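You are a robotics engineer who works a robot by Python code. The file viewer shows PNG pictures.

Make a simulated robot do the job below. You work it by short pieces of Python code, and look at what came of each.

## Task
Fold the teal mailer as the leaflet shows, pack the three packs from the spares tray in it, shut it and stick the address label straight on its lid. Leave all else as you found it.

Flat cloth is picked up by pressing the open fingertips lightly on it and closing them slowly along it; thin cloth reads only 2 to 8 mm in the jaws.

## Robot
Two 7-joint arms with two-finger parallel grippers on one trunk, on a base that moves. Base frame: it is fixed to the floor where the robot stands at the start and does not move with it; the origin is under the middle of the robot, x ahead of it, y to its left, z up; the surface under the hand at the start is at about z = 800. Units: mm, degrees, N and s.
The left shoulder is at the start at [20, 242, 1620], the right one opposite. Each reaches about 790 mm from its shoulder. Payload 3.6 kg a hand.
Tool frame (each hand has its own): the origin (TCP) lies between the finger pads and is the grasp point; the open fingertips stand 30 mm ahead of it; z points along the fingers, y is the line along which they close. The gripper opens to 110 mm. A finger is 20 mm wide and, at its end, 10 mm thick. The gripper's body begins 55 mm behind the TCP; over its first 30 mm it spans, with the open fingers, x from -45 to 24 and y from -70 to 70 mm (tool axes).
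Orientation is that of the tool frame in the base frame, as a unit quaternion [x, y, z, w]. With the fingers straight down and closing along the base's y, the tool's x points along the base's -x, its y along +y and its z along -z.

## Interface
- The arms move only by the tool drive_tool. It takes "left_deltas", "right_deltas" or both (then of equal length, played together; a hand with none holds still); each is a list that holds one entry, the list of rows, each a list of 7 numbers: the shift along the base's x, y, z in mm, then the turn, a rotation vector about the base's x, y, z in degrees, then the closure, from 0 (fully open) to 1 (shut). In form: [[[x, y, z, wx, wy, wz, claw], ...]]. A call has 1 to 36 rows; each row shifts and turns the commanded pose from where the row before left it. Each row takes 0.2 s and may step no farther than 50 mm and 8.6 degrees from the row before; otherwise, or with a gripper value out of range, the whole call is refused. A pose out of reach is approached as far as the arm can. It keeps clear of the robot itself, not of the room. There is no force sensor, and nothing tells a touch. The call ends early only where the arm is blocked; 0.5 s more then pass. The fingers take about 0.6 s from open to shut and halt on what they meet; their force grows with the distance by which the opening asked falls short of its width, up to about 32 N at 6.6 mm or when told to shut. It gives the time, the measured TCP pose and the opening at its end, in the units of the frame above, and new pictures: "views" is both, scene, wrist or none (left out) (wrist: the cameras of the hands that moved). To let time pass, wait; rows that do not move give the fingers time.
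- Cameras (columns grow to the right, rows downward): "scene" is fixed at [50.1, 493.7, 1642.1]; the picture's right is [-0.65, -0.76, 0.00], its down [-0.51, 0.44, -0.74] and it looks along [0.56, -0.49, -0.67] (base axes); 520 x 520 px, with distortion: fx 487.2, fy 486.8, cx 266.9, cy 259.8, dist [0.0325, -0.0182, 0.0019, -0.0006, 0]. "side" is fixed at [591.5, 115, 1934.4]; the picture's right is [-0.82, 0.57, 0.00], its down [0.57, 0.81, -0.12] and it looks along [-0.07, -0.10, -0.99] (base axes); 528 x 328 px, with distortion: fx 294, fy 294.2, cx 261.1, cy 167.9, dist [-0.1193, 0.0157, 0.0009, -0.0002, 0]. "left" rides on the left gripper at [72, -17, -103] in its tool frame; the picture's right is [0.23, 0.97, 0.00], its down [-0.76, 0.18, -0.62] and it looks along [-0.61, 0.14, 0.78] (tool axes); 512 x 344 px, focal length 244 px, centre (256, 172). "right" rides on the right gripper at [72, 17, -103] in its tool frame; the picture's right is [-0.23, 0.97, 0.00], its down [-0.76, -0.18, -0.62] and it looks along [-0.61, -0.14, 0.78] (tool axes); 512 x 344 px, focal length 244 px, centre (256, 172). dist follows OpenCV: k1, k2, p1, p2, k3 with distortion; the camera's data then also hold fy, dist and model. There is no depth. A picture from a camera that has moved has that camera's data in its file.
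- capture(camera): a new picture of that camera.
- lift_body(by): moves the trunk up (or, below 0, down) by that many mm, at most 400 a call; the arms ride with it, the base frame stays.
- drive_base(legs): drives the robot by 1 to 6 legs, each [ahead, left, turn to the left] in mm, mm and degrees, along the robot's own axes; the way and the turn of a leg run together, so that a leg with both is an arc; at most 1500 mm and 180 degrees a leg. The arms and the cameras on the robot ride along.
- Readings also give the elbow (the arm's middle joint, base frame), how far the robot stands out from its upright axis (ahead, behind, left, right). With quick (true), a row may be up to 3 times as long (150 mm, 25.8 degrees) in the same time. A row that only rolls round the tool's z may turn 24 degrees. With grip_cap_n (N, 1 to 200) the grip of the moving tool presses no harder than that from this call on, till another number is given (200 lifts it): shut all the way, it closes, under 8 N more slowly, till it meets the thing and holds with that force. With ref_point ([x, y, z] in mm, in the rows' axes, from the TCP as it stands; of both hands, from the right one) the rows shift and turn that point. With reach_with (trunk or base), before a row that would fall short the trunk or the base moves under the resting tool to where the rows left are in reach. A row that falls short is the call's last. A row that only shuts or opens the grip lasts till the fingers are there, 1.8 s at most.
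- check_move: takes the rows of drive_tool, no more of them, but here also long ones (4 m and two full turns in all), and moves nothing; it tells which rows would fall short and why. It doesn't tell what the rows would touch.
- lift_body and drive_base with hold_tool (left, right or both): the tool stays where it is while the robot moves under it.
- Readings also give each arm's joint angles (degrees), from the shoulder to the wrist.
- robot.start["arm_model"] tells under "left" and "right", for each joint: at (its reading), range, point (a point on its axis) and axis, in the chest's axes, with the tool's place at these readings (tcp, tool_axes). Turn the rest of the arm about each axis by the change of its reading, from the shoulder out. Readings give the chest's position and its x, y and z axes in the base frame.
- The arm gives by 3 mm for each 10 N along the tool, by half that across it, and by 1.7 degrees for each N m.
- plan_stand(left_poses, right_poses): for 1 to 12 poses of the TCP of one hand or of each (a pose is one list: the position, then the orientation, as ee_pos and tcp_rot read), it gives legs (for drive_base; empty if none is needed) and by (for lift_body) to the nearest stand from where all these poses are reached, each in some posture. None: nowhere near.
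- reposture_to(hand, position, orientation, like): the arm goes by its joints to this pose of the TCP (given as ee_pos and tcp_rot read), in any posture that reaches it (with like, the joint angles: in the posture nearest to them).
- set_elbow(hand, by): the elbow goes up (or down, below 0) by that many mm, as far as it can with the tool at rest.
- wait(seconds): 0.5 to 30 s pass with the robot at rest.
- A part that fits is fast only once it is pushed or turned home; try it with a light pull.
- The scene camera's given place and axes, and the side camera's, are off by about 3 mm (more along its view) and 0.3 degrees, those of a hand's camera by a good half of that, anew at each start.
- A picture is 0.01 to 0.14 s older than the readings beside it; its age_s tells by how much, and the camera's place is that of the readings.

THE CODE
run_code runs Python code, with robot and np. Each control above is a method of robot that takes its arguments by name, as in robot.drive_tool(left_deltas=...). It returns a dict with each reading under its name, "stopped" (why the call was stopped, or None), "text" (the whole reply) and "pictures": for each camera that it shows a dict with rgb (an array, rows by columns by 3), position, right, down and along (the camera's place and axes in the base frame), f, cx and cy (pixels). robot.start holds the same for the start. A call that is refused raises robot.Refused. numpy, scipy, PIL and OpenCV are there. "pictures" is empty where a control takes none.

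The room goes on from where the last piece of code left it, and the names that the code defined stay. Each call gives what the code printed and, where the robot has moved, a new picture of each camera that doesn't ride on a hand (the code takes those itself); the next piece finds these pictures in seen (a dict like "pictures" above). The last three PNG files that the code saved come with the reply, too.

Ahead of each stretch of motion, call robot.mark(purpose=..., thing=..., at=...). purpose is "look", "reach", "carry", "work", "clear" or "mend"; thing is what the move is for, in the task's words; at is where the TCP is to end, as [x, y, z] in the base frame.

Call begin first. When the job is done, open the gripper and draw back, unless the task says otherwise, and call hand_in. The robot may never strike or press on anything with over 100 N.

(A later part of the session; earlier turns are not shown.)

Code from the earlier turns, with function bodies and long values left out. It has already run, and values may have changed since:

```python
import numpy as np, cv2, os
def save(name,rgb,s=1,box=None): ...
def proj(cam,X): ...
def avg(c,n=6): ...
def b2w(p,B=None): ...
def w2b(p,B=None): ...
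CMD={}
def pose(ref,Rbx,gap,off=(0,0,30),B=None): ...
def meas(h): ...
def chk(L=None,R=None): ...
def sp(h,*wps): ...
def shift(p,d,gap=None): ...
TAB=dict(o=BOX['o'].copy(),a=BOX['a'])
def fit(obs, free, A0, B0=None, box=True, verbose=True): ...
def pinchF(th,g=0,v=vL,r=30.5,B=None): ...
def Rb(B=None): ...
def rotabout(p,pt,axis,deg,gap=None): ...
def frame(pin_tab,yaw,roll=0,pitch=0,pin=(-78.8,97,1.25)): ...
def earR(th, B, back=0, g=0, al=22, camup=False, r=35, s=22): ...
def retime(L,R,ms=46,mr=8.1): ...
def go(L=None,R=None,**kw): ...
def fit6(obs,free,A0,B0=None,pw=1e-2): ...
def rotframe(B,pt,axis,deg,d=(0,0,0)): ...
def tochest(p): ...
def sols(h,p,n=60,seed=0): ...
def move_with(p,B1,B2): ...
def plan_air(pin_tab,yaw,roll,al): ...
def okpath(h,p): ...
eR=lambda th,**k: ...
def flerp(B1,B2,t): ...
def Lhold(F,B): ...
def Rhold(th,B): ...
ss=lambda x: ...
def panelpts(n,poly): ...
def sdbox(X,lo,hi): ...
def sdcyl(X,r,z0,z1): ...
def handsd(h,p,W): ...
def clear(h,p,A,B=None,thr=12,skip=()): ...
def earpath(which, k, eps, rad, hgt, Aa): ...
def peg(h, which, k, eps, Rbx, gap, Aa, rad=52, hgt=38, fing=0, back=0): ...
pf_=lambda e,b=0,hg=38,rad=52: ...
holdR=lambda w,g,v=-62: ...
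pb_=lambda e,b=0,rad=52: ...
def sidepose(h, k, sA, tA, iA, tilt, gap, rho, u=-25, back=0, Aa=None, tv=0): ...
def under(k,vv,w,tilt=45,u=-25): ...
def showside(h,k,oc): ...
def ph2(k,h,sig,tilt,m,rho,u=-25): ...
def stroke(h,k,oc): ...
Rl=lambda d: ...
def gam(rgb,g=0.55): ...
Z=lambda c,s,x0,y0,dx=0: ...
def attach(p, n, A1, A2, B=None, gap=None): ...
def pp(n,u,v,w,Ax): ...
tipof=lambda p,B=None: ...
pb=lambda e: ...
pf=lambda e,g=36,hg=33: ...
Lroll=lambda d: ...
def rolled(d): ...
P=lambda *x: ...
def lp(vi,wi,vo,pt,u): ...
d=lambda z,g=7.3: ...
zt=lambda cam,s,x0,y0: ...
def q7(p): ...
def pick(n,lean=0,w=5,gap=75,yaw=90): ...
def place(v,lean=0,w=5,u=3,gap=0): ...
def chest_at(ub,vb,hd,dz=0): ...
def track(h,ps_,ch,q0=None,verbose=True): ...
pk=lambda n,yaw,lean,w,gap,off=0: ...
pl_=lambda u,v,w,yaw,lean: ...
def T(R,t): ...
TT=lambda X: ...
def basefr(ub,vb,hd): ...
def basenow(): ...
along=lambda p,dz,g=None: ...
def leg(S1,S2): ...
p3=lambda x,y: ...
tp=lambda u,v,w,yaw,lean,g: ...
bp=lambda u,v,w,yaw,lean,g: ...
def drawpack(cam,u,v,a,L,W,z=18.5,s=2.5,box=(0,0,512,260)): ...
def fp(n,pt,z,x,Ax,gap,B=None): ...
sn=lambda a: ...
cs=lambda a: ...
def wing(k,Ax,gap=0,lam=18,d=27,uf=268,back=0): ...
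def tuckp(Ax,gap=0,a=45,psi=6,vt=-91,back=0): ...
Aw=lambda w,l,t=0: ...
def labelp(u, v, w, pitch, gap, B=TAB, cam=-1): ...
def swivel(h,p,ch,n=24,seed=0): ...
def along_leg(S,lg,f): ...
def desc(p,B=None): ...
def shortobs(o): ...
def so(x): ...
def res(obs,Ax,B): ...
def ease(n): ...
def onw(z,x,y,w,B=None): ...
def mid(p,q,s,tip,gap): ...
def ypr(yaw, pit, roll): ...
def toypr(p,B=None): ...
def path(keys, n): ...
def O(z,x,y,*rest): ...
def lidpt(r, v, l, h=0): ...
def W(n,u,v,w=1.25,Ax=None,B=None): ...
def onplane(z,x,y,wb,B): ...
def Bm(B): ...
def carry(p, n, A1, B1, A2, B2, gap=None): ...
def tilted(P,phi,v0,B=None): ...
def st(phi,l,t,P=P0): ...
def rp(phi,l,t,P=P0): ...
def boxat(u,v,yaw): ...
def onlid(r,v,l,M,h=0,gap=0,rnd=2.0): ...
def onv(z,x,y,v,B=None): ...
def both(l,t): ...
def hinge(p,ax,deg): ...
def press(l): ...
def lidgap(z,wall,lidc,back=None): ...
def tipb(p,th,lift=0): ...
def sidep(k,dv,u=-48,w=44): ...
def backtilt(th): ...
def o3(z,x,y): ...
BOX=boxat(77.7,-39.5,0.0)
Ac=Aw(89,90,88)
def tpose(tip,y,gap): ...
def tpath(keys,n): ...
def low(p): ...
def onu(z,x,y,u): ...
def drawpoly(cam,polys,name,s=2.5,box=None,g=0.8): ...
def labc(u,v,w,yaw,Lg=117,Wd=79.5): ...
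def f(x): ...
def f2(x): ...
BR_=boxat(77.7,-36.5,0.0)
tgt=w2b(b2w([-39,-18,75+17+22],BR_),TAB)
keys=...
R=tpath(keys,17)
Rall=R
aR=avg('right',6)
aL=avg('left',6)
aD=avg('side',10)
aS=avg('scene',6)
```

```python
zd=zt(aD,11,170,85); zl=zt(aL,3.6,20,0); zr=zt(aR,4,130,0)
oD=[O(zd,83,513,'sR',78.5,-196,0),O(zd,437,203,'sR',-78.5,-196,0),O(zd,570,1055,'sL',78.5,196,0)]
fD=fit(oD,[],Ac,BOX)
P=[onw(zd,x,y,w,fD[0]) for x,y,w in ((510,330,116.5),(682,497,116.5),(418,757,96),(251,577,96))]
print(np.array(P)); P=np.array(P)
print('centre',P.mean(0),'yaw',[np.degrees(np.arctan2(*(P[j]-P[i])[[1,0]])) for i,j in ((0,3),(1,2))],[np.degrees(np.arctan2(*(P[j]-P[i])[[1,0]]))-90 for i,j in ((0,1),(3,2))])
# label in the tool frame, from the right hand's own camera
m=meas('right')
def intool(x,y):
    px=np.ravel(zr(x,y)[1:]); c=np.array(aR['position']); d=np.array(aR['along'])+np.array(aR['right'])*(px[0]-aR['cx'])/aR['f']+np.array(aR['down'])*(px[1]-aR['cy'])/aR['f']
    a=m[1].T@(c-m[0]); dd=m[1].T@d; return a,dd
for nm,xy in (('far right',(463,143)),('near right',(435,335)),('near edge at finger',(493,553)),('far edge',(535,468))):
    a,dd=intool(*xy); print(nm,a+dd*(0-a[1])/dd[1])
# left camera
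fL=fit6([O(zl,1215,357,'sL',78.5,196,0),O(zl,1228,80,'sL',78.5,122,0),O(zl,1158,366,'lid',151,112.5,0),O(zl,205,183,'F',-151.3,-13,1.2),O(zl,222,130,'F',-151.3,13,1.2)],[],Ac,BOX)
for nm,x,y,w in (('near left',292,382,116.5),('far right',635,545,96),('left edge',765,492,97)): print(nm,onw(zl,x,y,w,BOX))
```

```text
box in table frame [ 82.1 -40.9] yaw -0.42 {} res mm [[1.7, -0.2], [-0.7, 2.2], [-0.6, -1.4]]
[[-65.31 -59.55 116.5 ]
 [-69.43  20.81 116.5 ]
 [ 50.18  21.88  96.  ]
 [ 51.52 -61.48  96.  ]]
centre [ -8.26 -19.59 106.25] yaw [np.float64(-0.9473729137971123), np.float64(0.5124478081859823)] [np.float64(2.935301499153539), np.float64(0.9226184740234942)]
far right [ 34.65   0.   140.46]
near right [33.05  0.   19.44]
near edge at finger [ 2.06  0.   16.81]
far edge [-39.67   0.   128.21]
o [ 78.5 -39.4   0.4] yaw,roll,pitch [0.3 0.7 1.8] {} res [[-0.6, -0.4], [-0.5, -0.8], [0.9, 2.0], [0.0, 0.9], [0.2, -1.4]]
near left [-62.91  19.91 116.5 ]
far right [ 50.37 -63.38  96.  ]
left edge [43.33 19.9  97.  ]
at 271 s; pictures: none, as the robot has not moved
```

```python
def onub(z,x,y,u,B):
    o=z(x,y); cam=o[0]; px=np.ravel(o[1:])
    c=np.array(cam['position'],float); d=np.array(cam['along'])+np.array(cam['right'])*(px[0]-cam['cx'])/cam['f']+np.array(cam['down'])*(px[1]-cam['cy'])/cam['f']
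    a=w2b(c,B); dd=w2b(c+d,B)-a
    return a+dd*(u-a[0])/dd[0]
for u in (79,84): print('lid back edge',onub(zr,525,0,u,BR_),onub(zr,578,310,u,BR_),onub(zr,640,680,u,BR_))
for u in (-77,-72): print('lid front edge',onub(zr,872,100,u,BR_),onub(zr,872,700,u,BR_))
for u in (-85,-80): print('notch',onub(zr,888,645,u,BR_))
print('label far edge',onub(zr,463,143,61,BR_),onub(zr,535,468,61,BR_))
print('tip',tipof(meas('right'),BR_),tipof(CMD['right'],BR_))
print('notch by v',onv(zr,888,645,-13,BR_),'back-left corner by v',onv(zr,645,680,124,BR_))
```

```text
lid back edge [ 79.   -75.1   74.01] [79.   -8.03 74.76] [ 79.   116.01  76.56]
lid back edge [ 84.   -74.78  73.1 ] [84.   -6.39 73.86] [ 84.   120.09  75.7 ]
lid front edge [-77.   -70.04  72.14] [-77.     3.94  72.01]
lid front edge [-72.   -68.95  69.69] [-72.     8.8   69.55]
notch [-85.   -12.02  73.91]
notch [-80.    -7.61  71.34]
label far edge [ 61.   -54.98  95.91] [61.   22.34 96.63]
tip [-39.1 -19.2 114.3] [-39. -18. 114.]
notch by v [-86.11 -13.    74.49] back-left corner by v [ 88.01 124.    73.29]
at 271 s; pictures: none, as the robot has not moved
```

```python
lay=pose((-32,-16.3,91.3),ypr(-0.3,10,-90),0,B=BR_)
R=sp('right',(shift(lay,[-1,0,6]),3),(lay,2))+[lay]*3
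t0=tipof(CMD['left']); y0=toypr(CMD['left'])
keys=[(0,t0,y0,0),(3,(42,40,116),y0,0),(6,(57,-20,96),y0,0),(7,(57,-22,88.5),y0,0),(8,(57,-22,84.8),y0,0)]
L=path(keys,8)
for l,r in zip(L,R): print(tipof(l),tipof(r,BR_),clear('left',l,Ac,BOX,12),'|',clear('right',r,Ac,BR_,12))
chk(L,R)
robot.mark(purpose="carry",thing="the address label onto the lid",at=[float(x) for x in lay[0]])
go(L,R)
aR=avg('right',6); aL=avg('left',6); aD=avg('side',10)
save('a.png',gam(aL['rgb'],0.7),3.6,(20,0,400,220)); save('b.png',gam(aR['rgb'],0.7),6,(170,0,350,170)); save('c.png',gam(aD['rgb'],0.7),11,(170,85,270,190))
```

```text
[ 22.8  77.2 123.1] [-37.6 -17.6 110.5]  | 
[ 33.7  58.9 119.9] [-34.9 -16.7 103.3]  | 
[ 42.  40. 116.] [-33.  -16.3  97.3]  | f+/lid:11
[ 48.9  16.7 110.6] [-32.3 -16.3  93.3]  | f+/F:11 f+/lid:7 f+/tuck:10
[ 54.6  -7.3 103.4] [-32.  -16.3  91.3]  | f+/F:9 f+/lid:5 f+/tuck:8
[ 57. -20.  96.] [-32.  -16.3  91.3]  | f+/F:9 f+/lid:5 f+/tuck:8
[ 57.  -22.   88.5] [-32.  -16.3  91.3] f+/lid:7 f-/lid:7 | f+/F:9 f+/lid:5 f+/tuck:8
[ 57.  -22.   84.8] [-32.  -16.3  91.3] f+/lid:4 f-/lid:4 | f+/F:9 f+/lid:5 f+/tuck:8
left 8 max step 25.6 0.0
right 8 max step 7.7 0.1
every row is in reach
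left tip [ 55.6 -19.3  83.6] err [-1.4  2.7 -1.1] rot [0.1 0.2 0.3] gap 0.0 / 0.0 q [ 69.   5. -69.  60.  86. -64.  -3.] elb [-247.  266.  273.]
right tip [-33.8 -15.9  91.9] err [-1.8 -2.6  0.6] rot [ 0.   0.1 -0.2] gap 0.1 / 0.0 q [  56.   18.  -99.  102.    8. -120.   53.] elb [-226. -290.  203.]
at 273 s; pictures: scene, side, a.png, b.png, c.png
```

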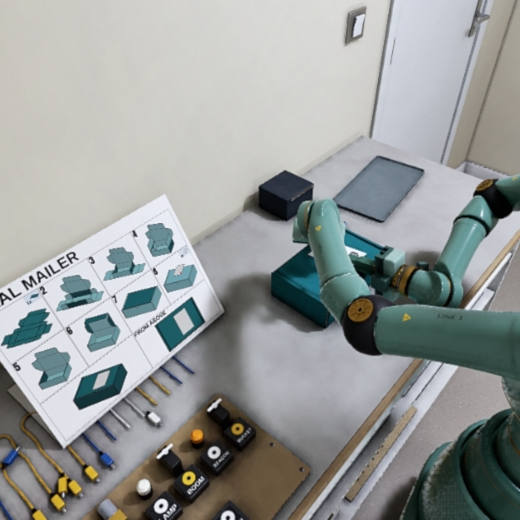

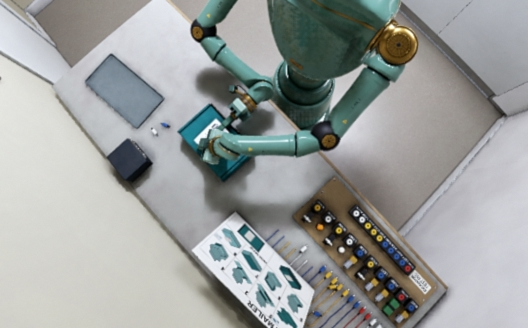

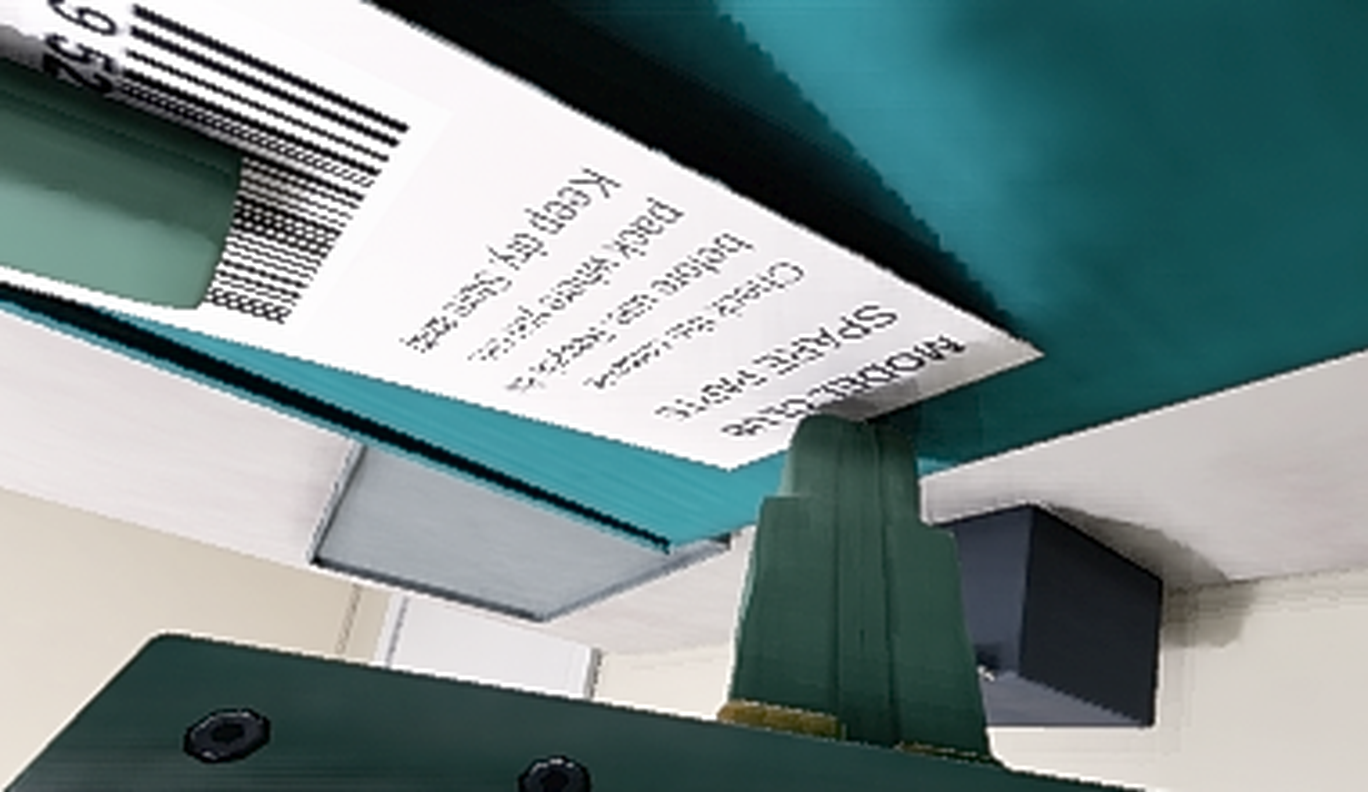

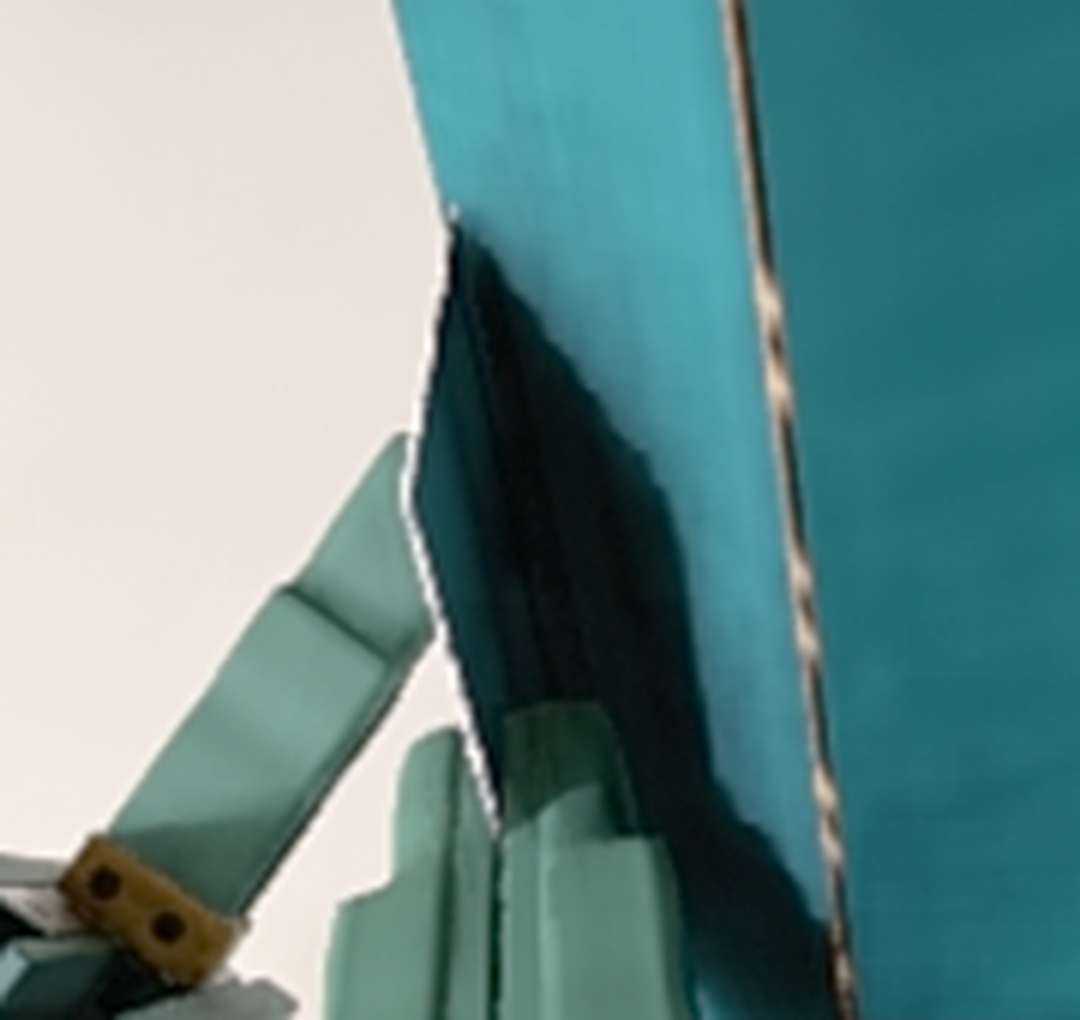

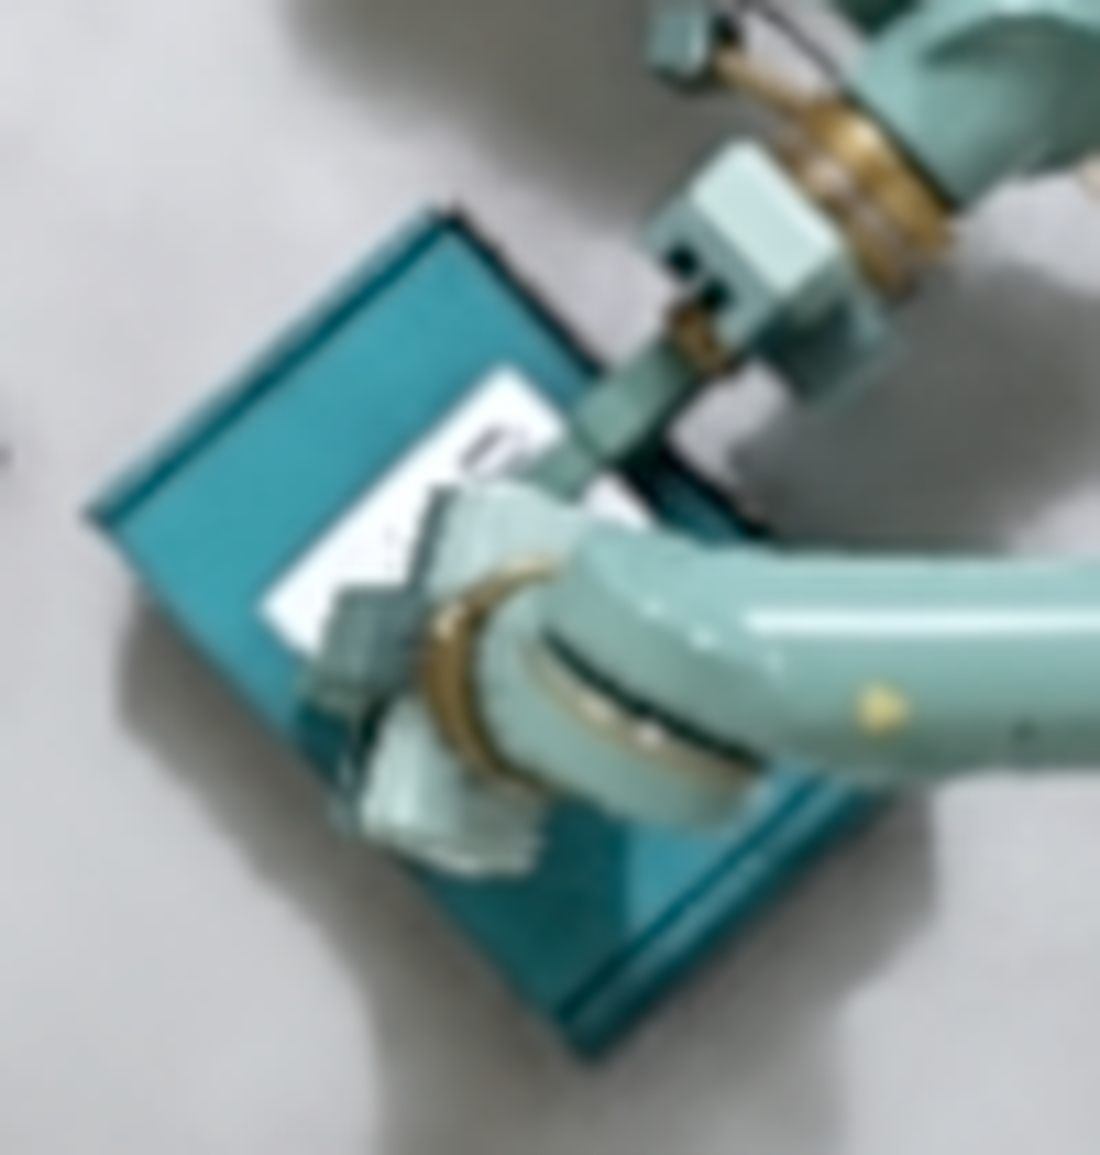

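```python
zl=zt(aL,3.6,20,0)
for w in (73,75,77):
    a,b=onw(zl,1043,354,w),onw(zl,730,470,w); print(w,a,b,np.linalg.norm(a-b))
print('lid back edge',onw(zl,1368,350,75),onw(zl,920,477,75),onw(zl,670,550,75))
print('lid right edge',onw(zl,670,540,75),onw(zl,100,300,73.5))
print('label left edge',onw(zl,360,0,88),onw(zl,700,177,81.5))
m=meas('left')
for z in (30,32): print([w2b(m[0]+m[1]@np.array([10,y,z]),BOX) for y in (-9,9)],[ (np.ravel(proj(aL,m[0]+m[1]@np.array([10,y,z])))[:2]-[20,0]+.5)*3.6 for y in (-9,9)])
save('a.png',gam(aL['rgb'],1.0),12,(220,85,320,145))
```

```text
73 [57.5  16.92 73.  ] [ 57.02 -61.95  73.  ] 78.86804500123479
75 [55.01 18.9  75.  ] [ 54.53 -57.78  75.  ] 76.68333461338892
77 [52.51 20.88 77.  ] [ 52.05 -53.61  77.  ] 74.49862422554311
lid back edge [77.18 53.19 75.  ] [ 76.79 -25.13  75.  ] [  77.34 -119.06   75.  ]
lid right edge [  72.68 -111.38   75.  ] [ -46.12 -104.52   73.5 ]
label left edge [-30.34  17.45  88.  ] [ 0.77 15.67 81.5 ]
[array([ 43.75, -17.38,  77.49]), array([58.97, -7.78, 77.46])] [array([815.4 , 405.88]), array([922.08, 429.01])]
[array([ 44.4 , -18.42,  75.91]), array([59.62, -8.82, 75.88])] [array([815.8 , 400.62]), array([921.33, 423.59])]
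at 273 s; pictures: a.png
```

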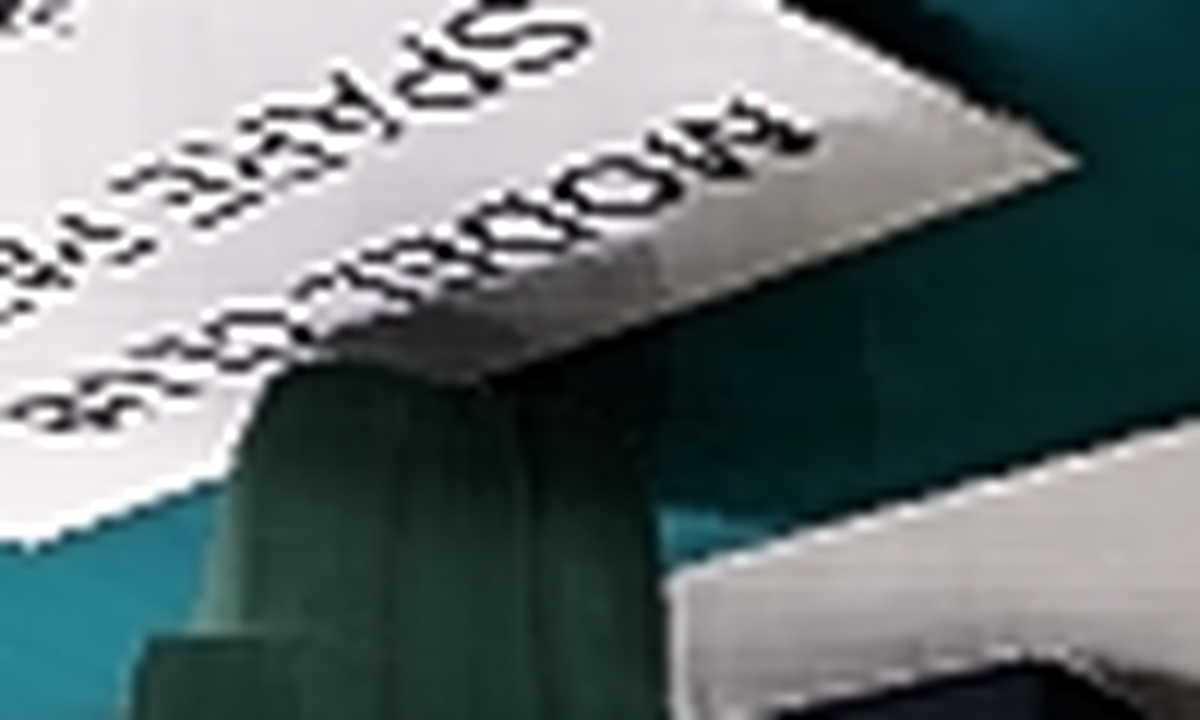

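```python
cL,cR=CMD['left'],CMD['right']
o1=shift(cR,[0,0,1.8],8)
R=[cR,o1,o1,along(o1,-12),along(o1,-28),along(o1,-44),along(o1,-56)]
L=[shift(cL,[0,0,-d]) for d in (2.5,3,3,3.3,3.8,5,6.5)]
chk(L,R)
robot.mark(purpose="clear",thing="the address label",at=[float(x) for x in R[-1][0]])
go(L,R)
aR=avg('right',6); aL=avg('left',6); aD=avg('side',10)
save('a.png',gam(aL['rgb'],0.7),3.6,(20,0,400,220)); save('b.png',gam(aR['rgb'],0.7),6,(170,0,350,170)); save('c.png',gam(aD['rgb'],0.7),11,(170,85,270,190))
```

```text
left 7 max step 2.5 0.0
right 7 max step 16.0 0.0
every row is in reach
left tip [ 58.1 -20.4  82.3] err [1.  1.5 4. ] rot [-0.   0.1  0.2] gap 0.0 / 0.0 q [ 69.   5. -69.  60.  86. -63.  -4.] elb [-247.  263.  269.]
right tip [-87.6 -13.3 103.1] err [-0.5 -0.2  0.3] rot [ 0.  -0.1 -0.1] gap 8.2 / 8.0 q [  49.   18.  -97.  110.    7. -130.   53.] elb [-252. -294.  180.]
at 276 s; pictures: scene, side, a.png, b.png, c.png
```

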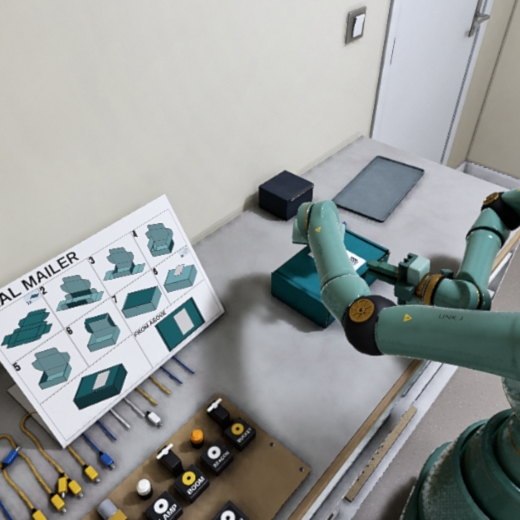

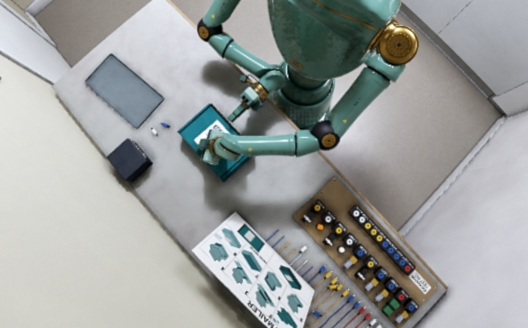

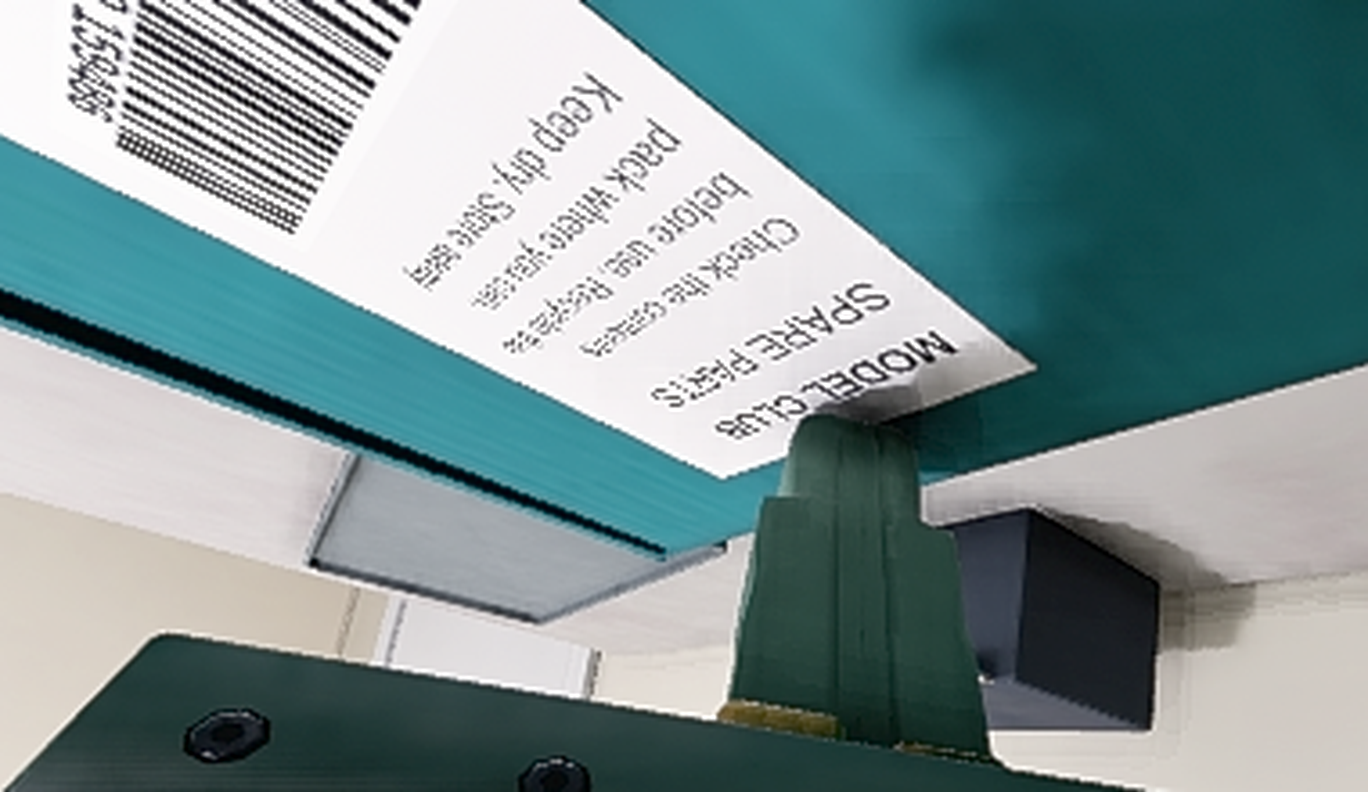

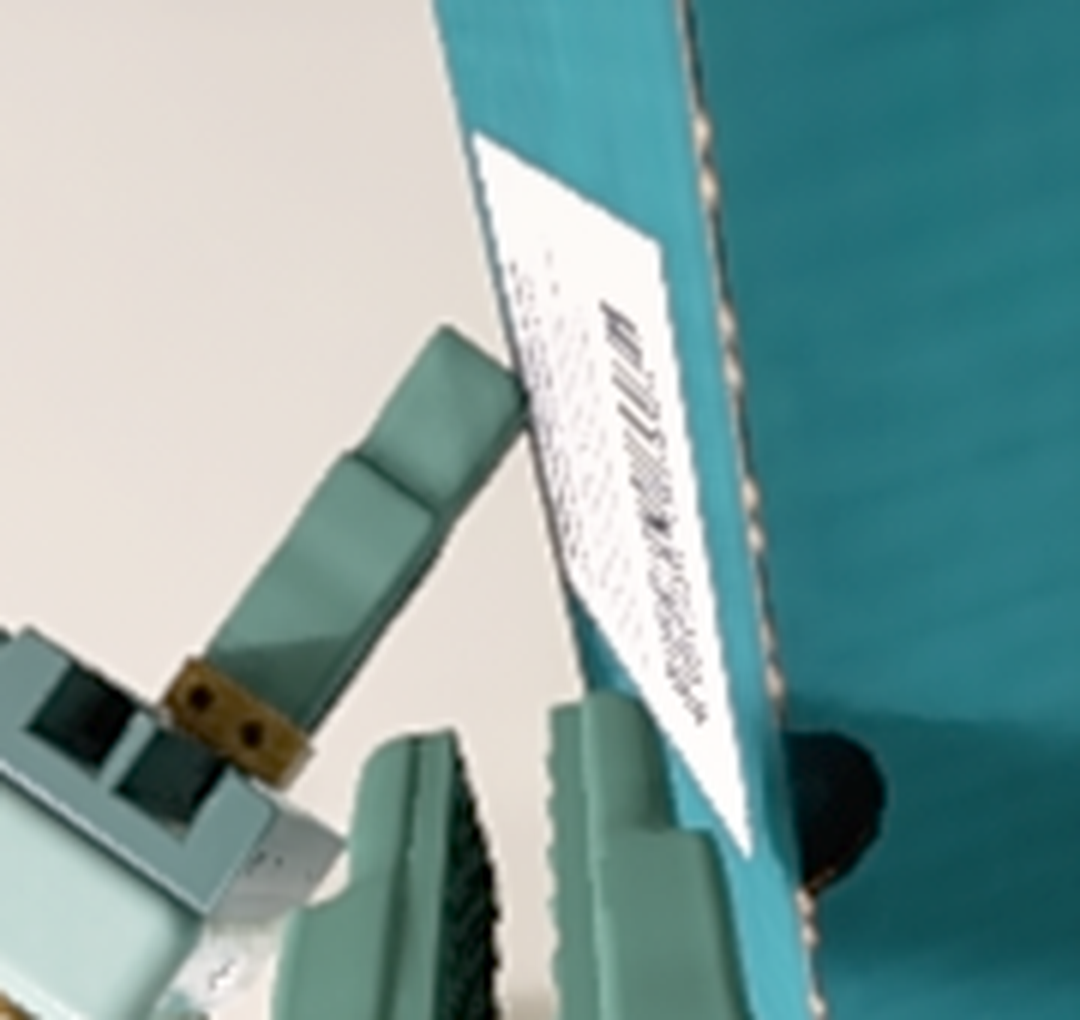

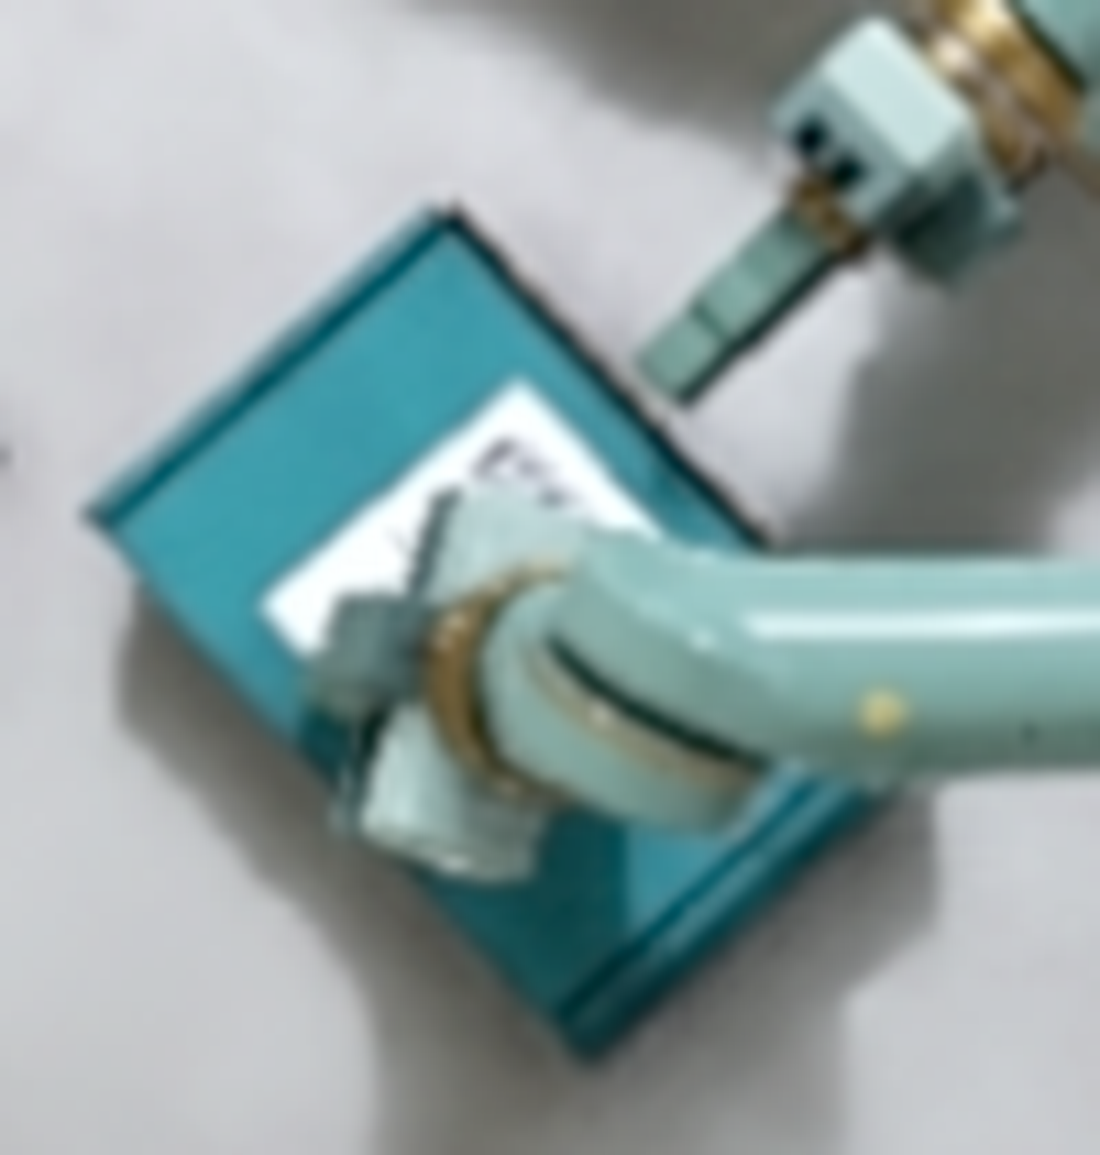

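```python
y0=toypr(CMD['left']); M=ypr(*y0)
def lp(u,w,v=-24): return pose((u,v,w),M,0)
L=[lp(56,84,-22),lp(46,91,-22),lp(24,92),lp(9,88),lp(7,81),lp(7,75.5),lp(7,75.5),lp(7,75.5),lp(7,75.5),
   lp(6,84),lp(-6,90),lp(-26,90),lp(-37,86),lp(-38,79),lp(-38,74),lp(-38,74),lp(-38,74),lp(-38,74)]
t0=tipof(CMD['right']); yr=toypr(CMD['right'])
keys=[(0,t0,yr,8),(3,(-100,-55,125),(3,12,-88),30),(7,(-104,-170,160),(8,14,-84),90),(9,(-104,-205,168),(10,15,-82),110),(18,(-104,-205,168),(10,15,-82),110)]
R=path(keys,18)
for l,r in zip(L,R): print(tipof(l),tipof(r),clear('right',r,Ac,BR_,25))
chk(L,R)
```

```text
[ 56. -22.  84.] [-92.6 -23.2 109.8] f+/F:22
[ 46. -22.  91.] [-97.2 -37.6 117.2] 
[ 24. -24.  92.] [-100.  -55.  125.] 
[  9. -24.  88.] [-101.6  -79.4  134. ] 
[  7. -24.  81.] [-102.8 -111.2  143.9] 
[  7.  -24.   75.5] [-103.7 -143.6  153.1] 
[  7.  -24.   75.5] [-104. -170.  160.] 
[  7.  -24.   75.5] [-104.  -192.8  165.3] 
[  7.  -24.   75.5] [-104. -205.  168.] 
[  6. -24.  84.] [-104. -205.  168.] 
[ -6. -24.  90.] [-104. -205.  168.] 
[-26. -24.  90.] [-104. -205.  168.] 
[-37. -24.  86.] [-104. -205.  168.] 
[-38. -24.  79.] [-104. -205.  168.] 
[-38. -24.  74.] [-104. -205.  168.] 
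[-38. -24.  74.] [-104. -205.  168.] 
[-38. -24.  74.] [-104. -205.  168.] 
[-38. -24.  74.] [-104. -205.  168.] 
left 18 max step 22.1 0.0
right 18 max step 34.4 1.7
right hand would fall short: row 8, 9 (row 8: joint 4 at its end (1 is at the shoulder); short by 5.0 mm and 0.0 degrees; the last pose is in reach with the trunk moved by 50.0 mm; with reach_with the robot looks for a place from which the rows are in reach)
at 276 s; pictures: scene, side
```

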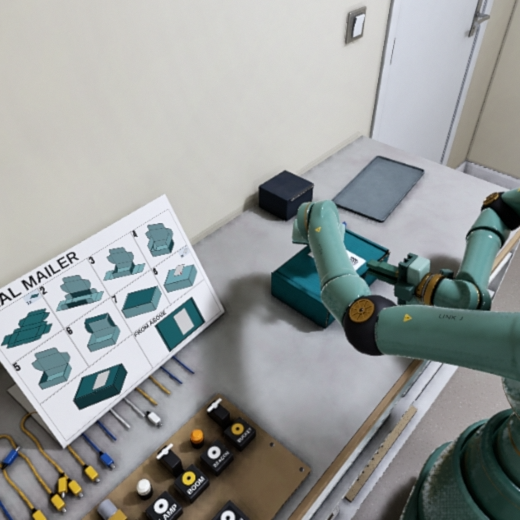

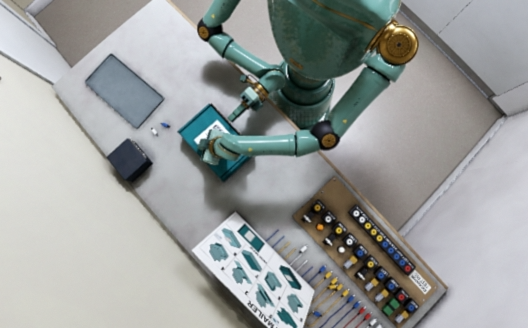

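```python
keys=[(0,t0,yr,8),(3,(-98,-55,124),(5,11,-88),30),(7,(-92,-175,150),(18,11,-84),90),(10,(-80,-240,160),(26,11,-82),110),(18,(-80,-240,160),(26,11,-82),110)]
R=path(keys,18)
print([clear('right',r,Ac,BR_,22) for r in R])
r_=robot.check_move if False else None
chk(L,R)
```

```text
['', '', '', '', '', '', '', '', '', '', '', '', '', '', '', '', '', '']
left 18 max step 22.1 0.0
right 18 max step 36.3 3.5
every row is in reach
at 276 s; pictures: scene, side
```

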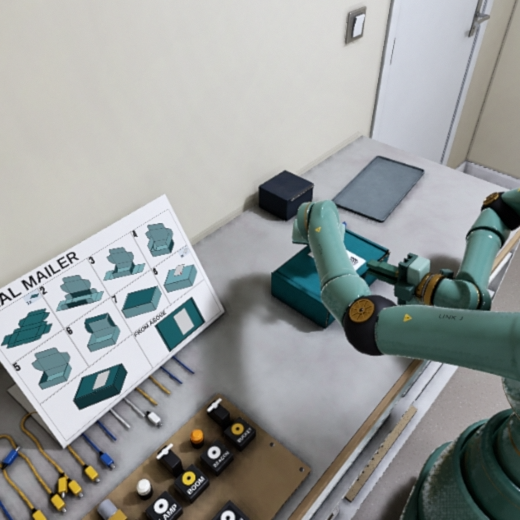

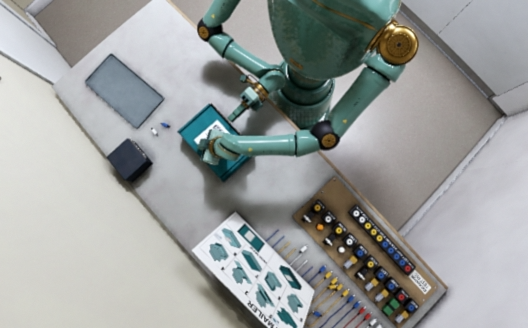

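```python
keys=[(0,t0,yr,8),(3,(-98,-58,125),(5,11,-88),30),(7,(-90,-190,152),(20,11,-84),95),(9,(-80,-240,160),(26,11,-82),110)]
R=path(keys,9); Lall=L
robot.mark(purpose="work",thing="press the address label onto the lid",at=[float(x) for x in Lall[8][0]])
go(Lall[:9],R)
aL=avg('left',6); aR=avg('right',6)
save('a.png',gam(aL['rgb'],0.7),3,(0,0,512,220)); save('b.png',gam(aR['rgb'],0.7),2.5,(0,0,512,260))
```

```text
left tip [  8.  -23.8  79.8] err [0.7 0.3 4.2] rot [-0.3 -0.5  0.4] gap 0.0 / 0.0 q [ 65.  12. -71.  77.  79. -64.   9.] elb [-266.  301.  255.]
right tip [ -79.8 -239.8  160.3] err [0.2 0.3 0.2] rot [ 0.1 -0.1 -0.2] gap 110.0 / 110.0 q [  79.   82. -124.  133.  -44.  -56.   58.] elb [-365. -549.  373.]
at 278 s; pictures: scene, side, a.png, b.png
```

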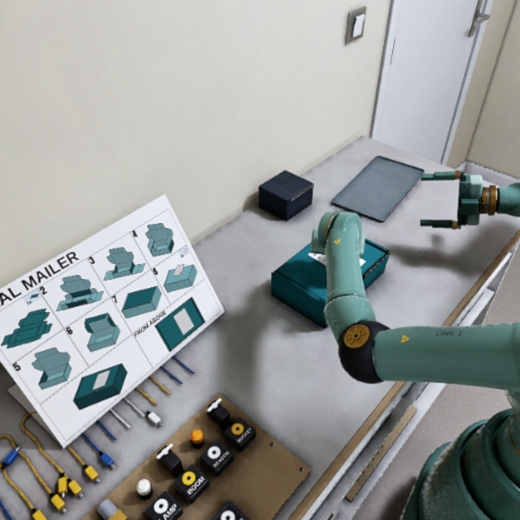

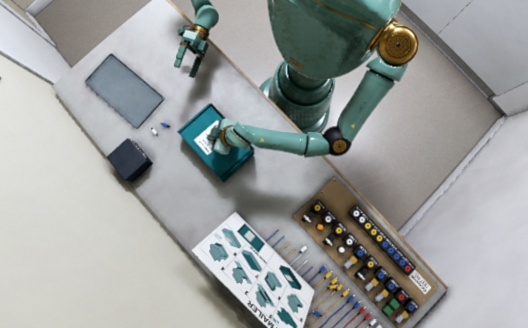

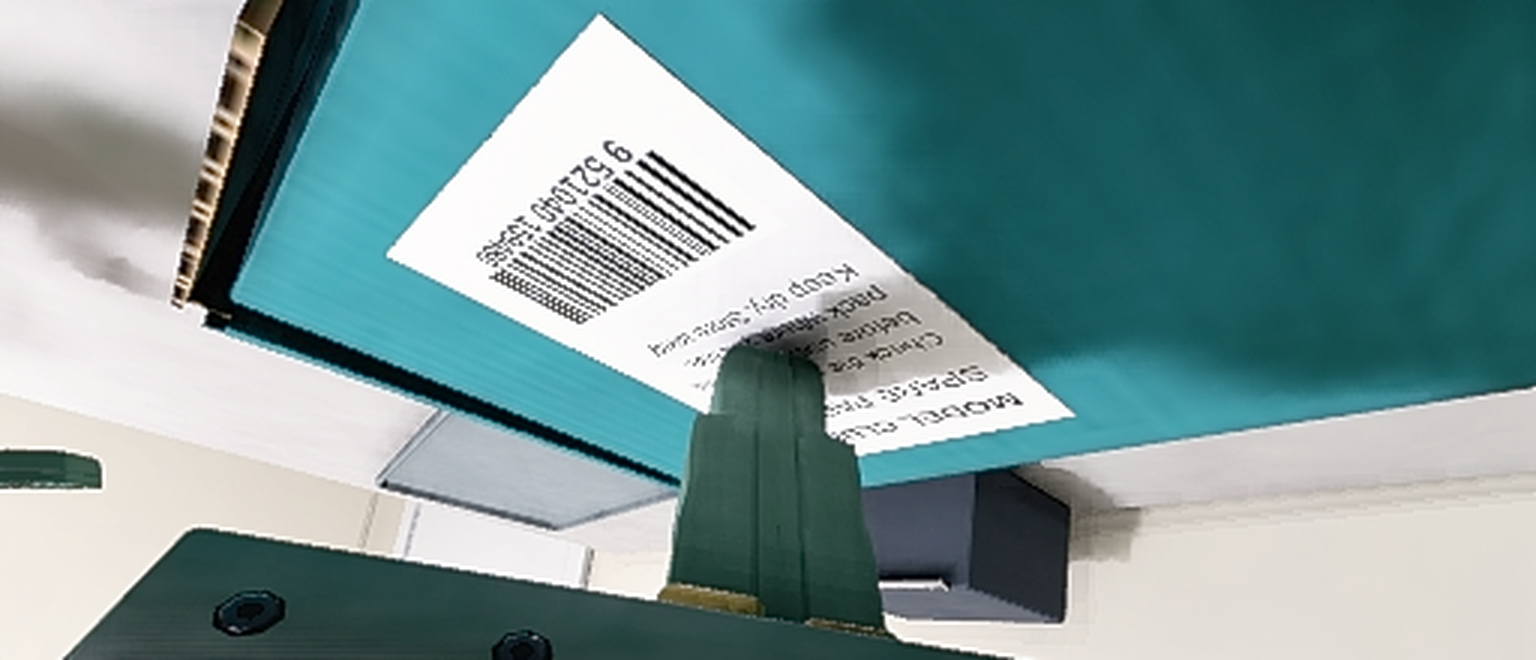

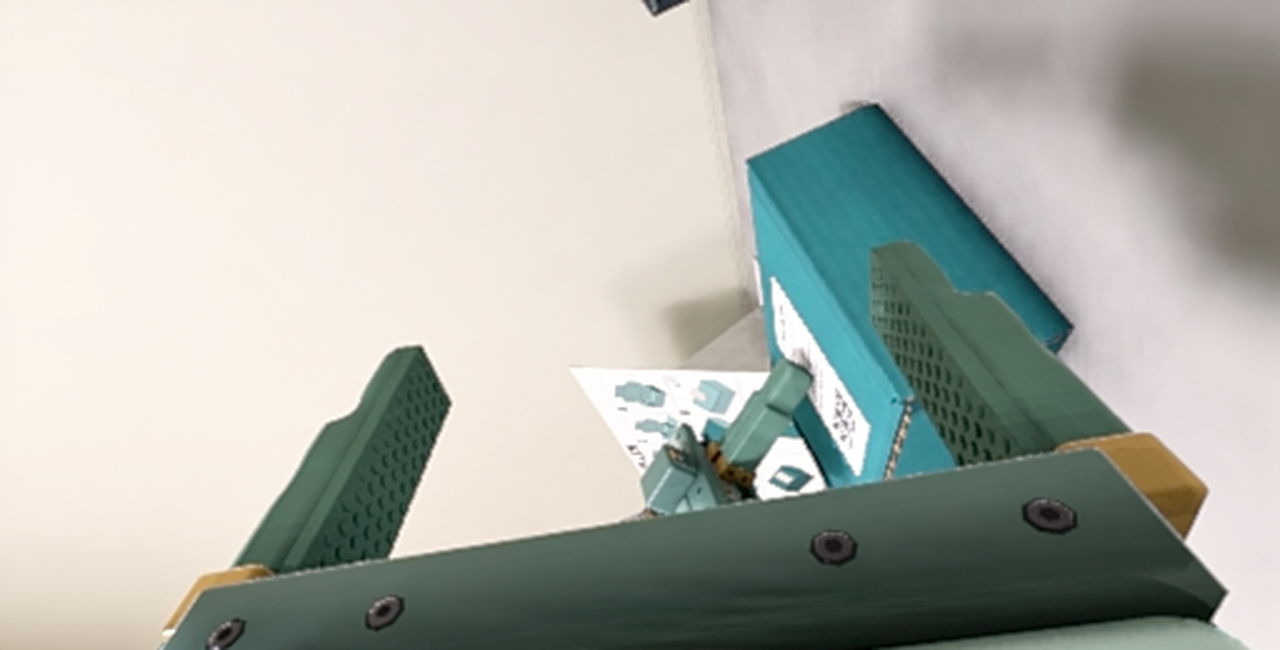

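```python
aL0=aL; aD0=avg('side',10); aS0=avg('scene',8)
robot.mark(purpose="work",thing="rub the address label down and try its hold",at=[float(x) for x in lp(0,78.3)[0]])
go([lp(7,78.3),lp(3.5,78.3),lp(0,78.3)],None)
aL=avg('left',6); aD=avg('side',10); aS=avg('scene',8)
save('a.png',gam(aL['rgb'],0.7),3,(0,0,512,220))
save('b.png',np.hstack([gam(aD0['rgb'],0.7)[90:190,170:270],gam(aD['rgb'],0.7)[90:190,170:270]]),8)
```

```text
left tip [  1.7 -23.9  80.1] err [1.4 0.2 1.7] rot [-0.2 -0.4  0.4] gap 0.0 / 0.0 q [ 65.  13. -72.  80.  78. -64.  11.] elb [-269.  305.  253.]
at 279 s; pictures: scene, side, a.png, b.png
```

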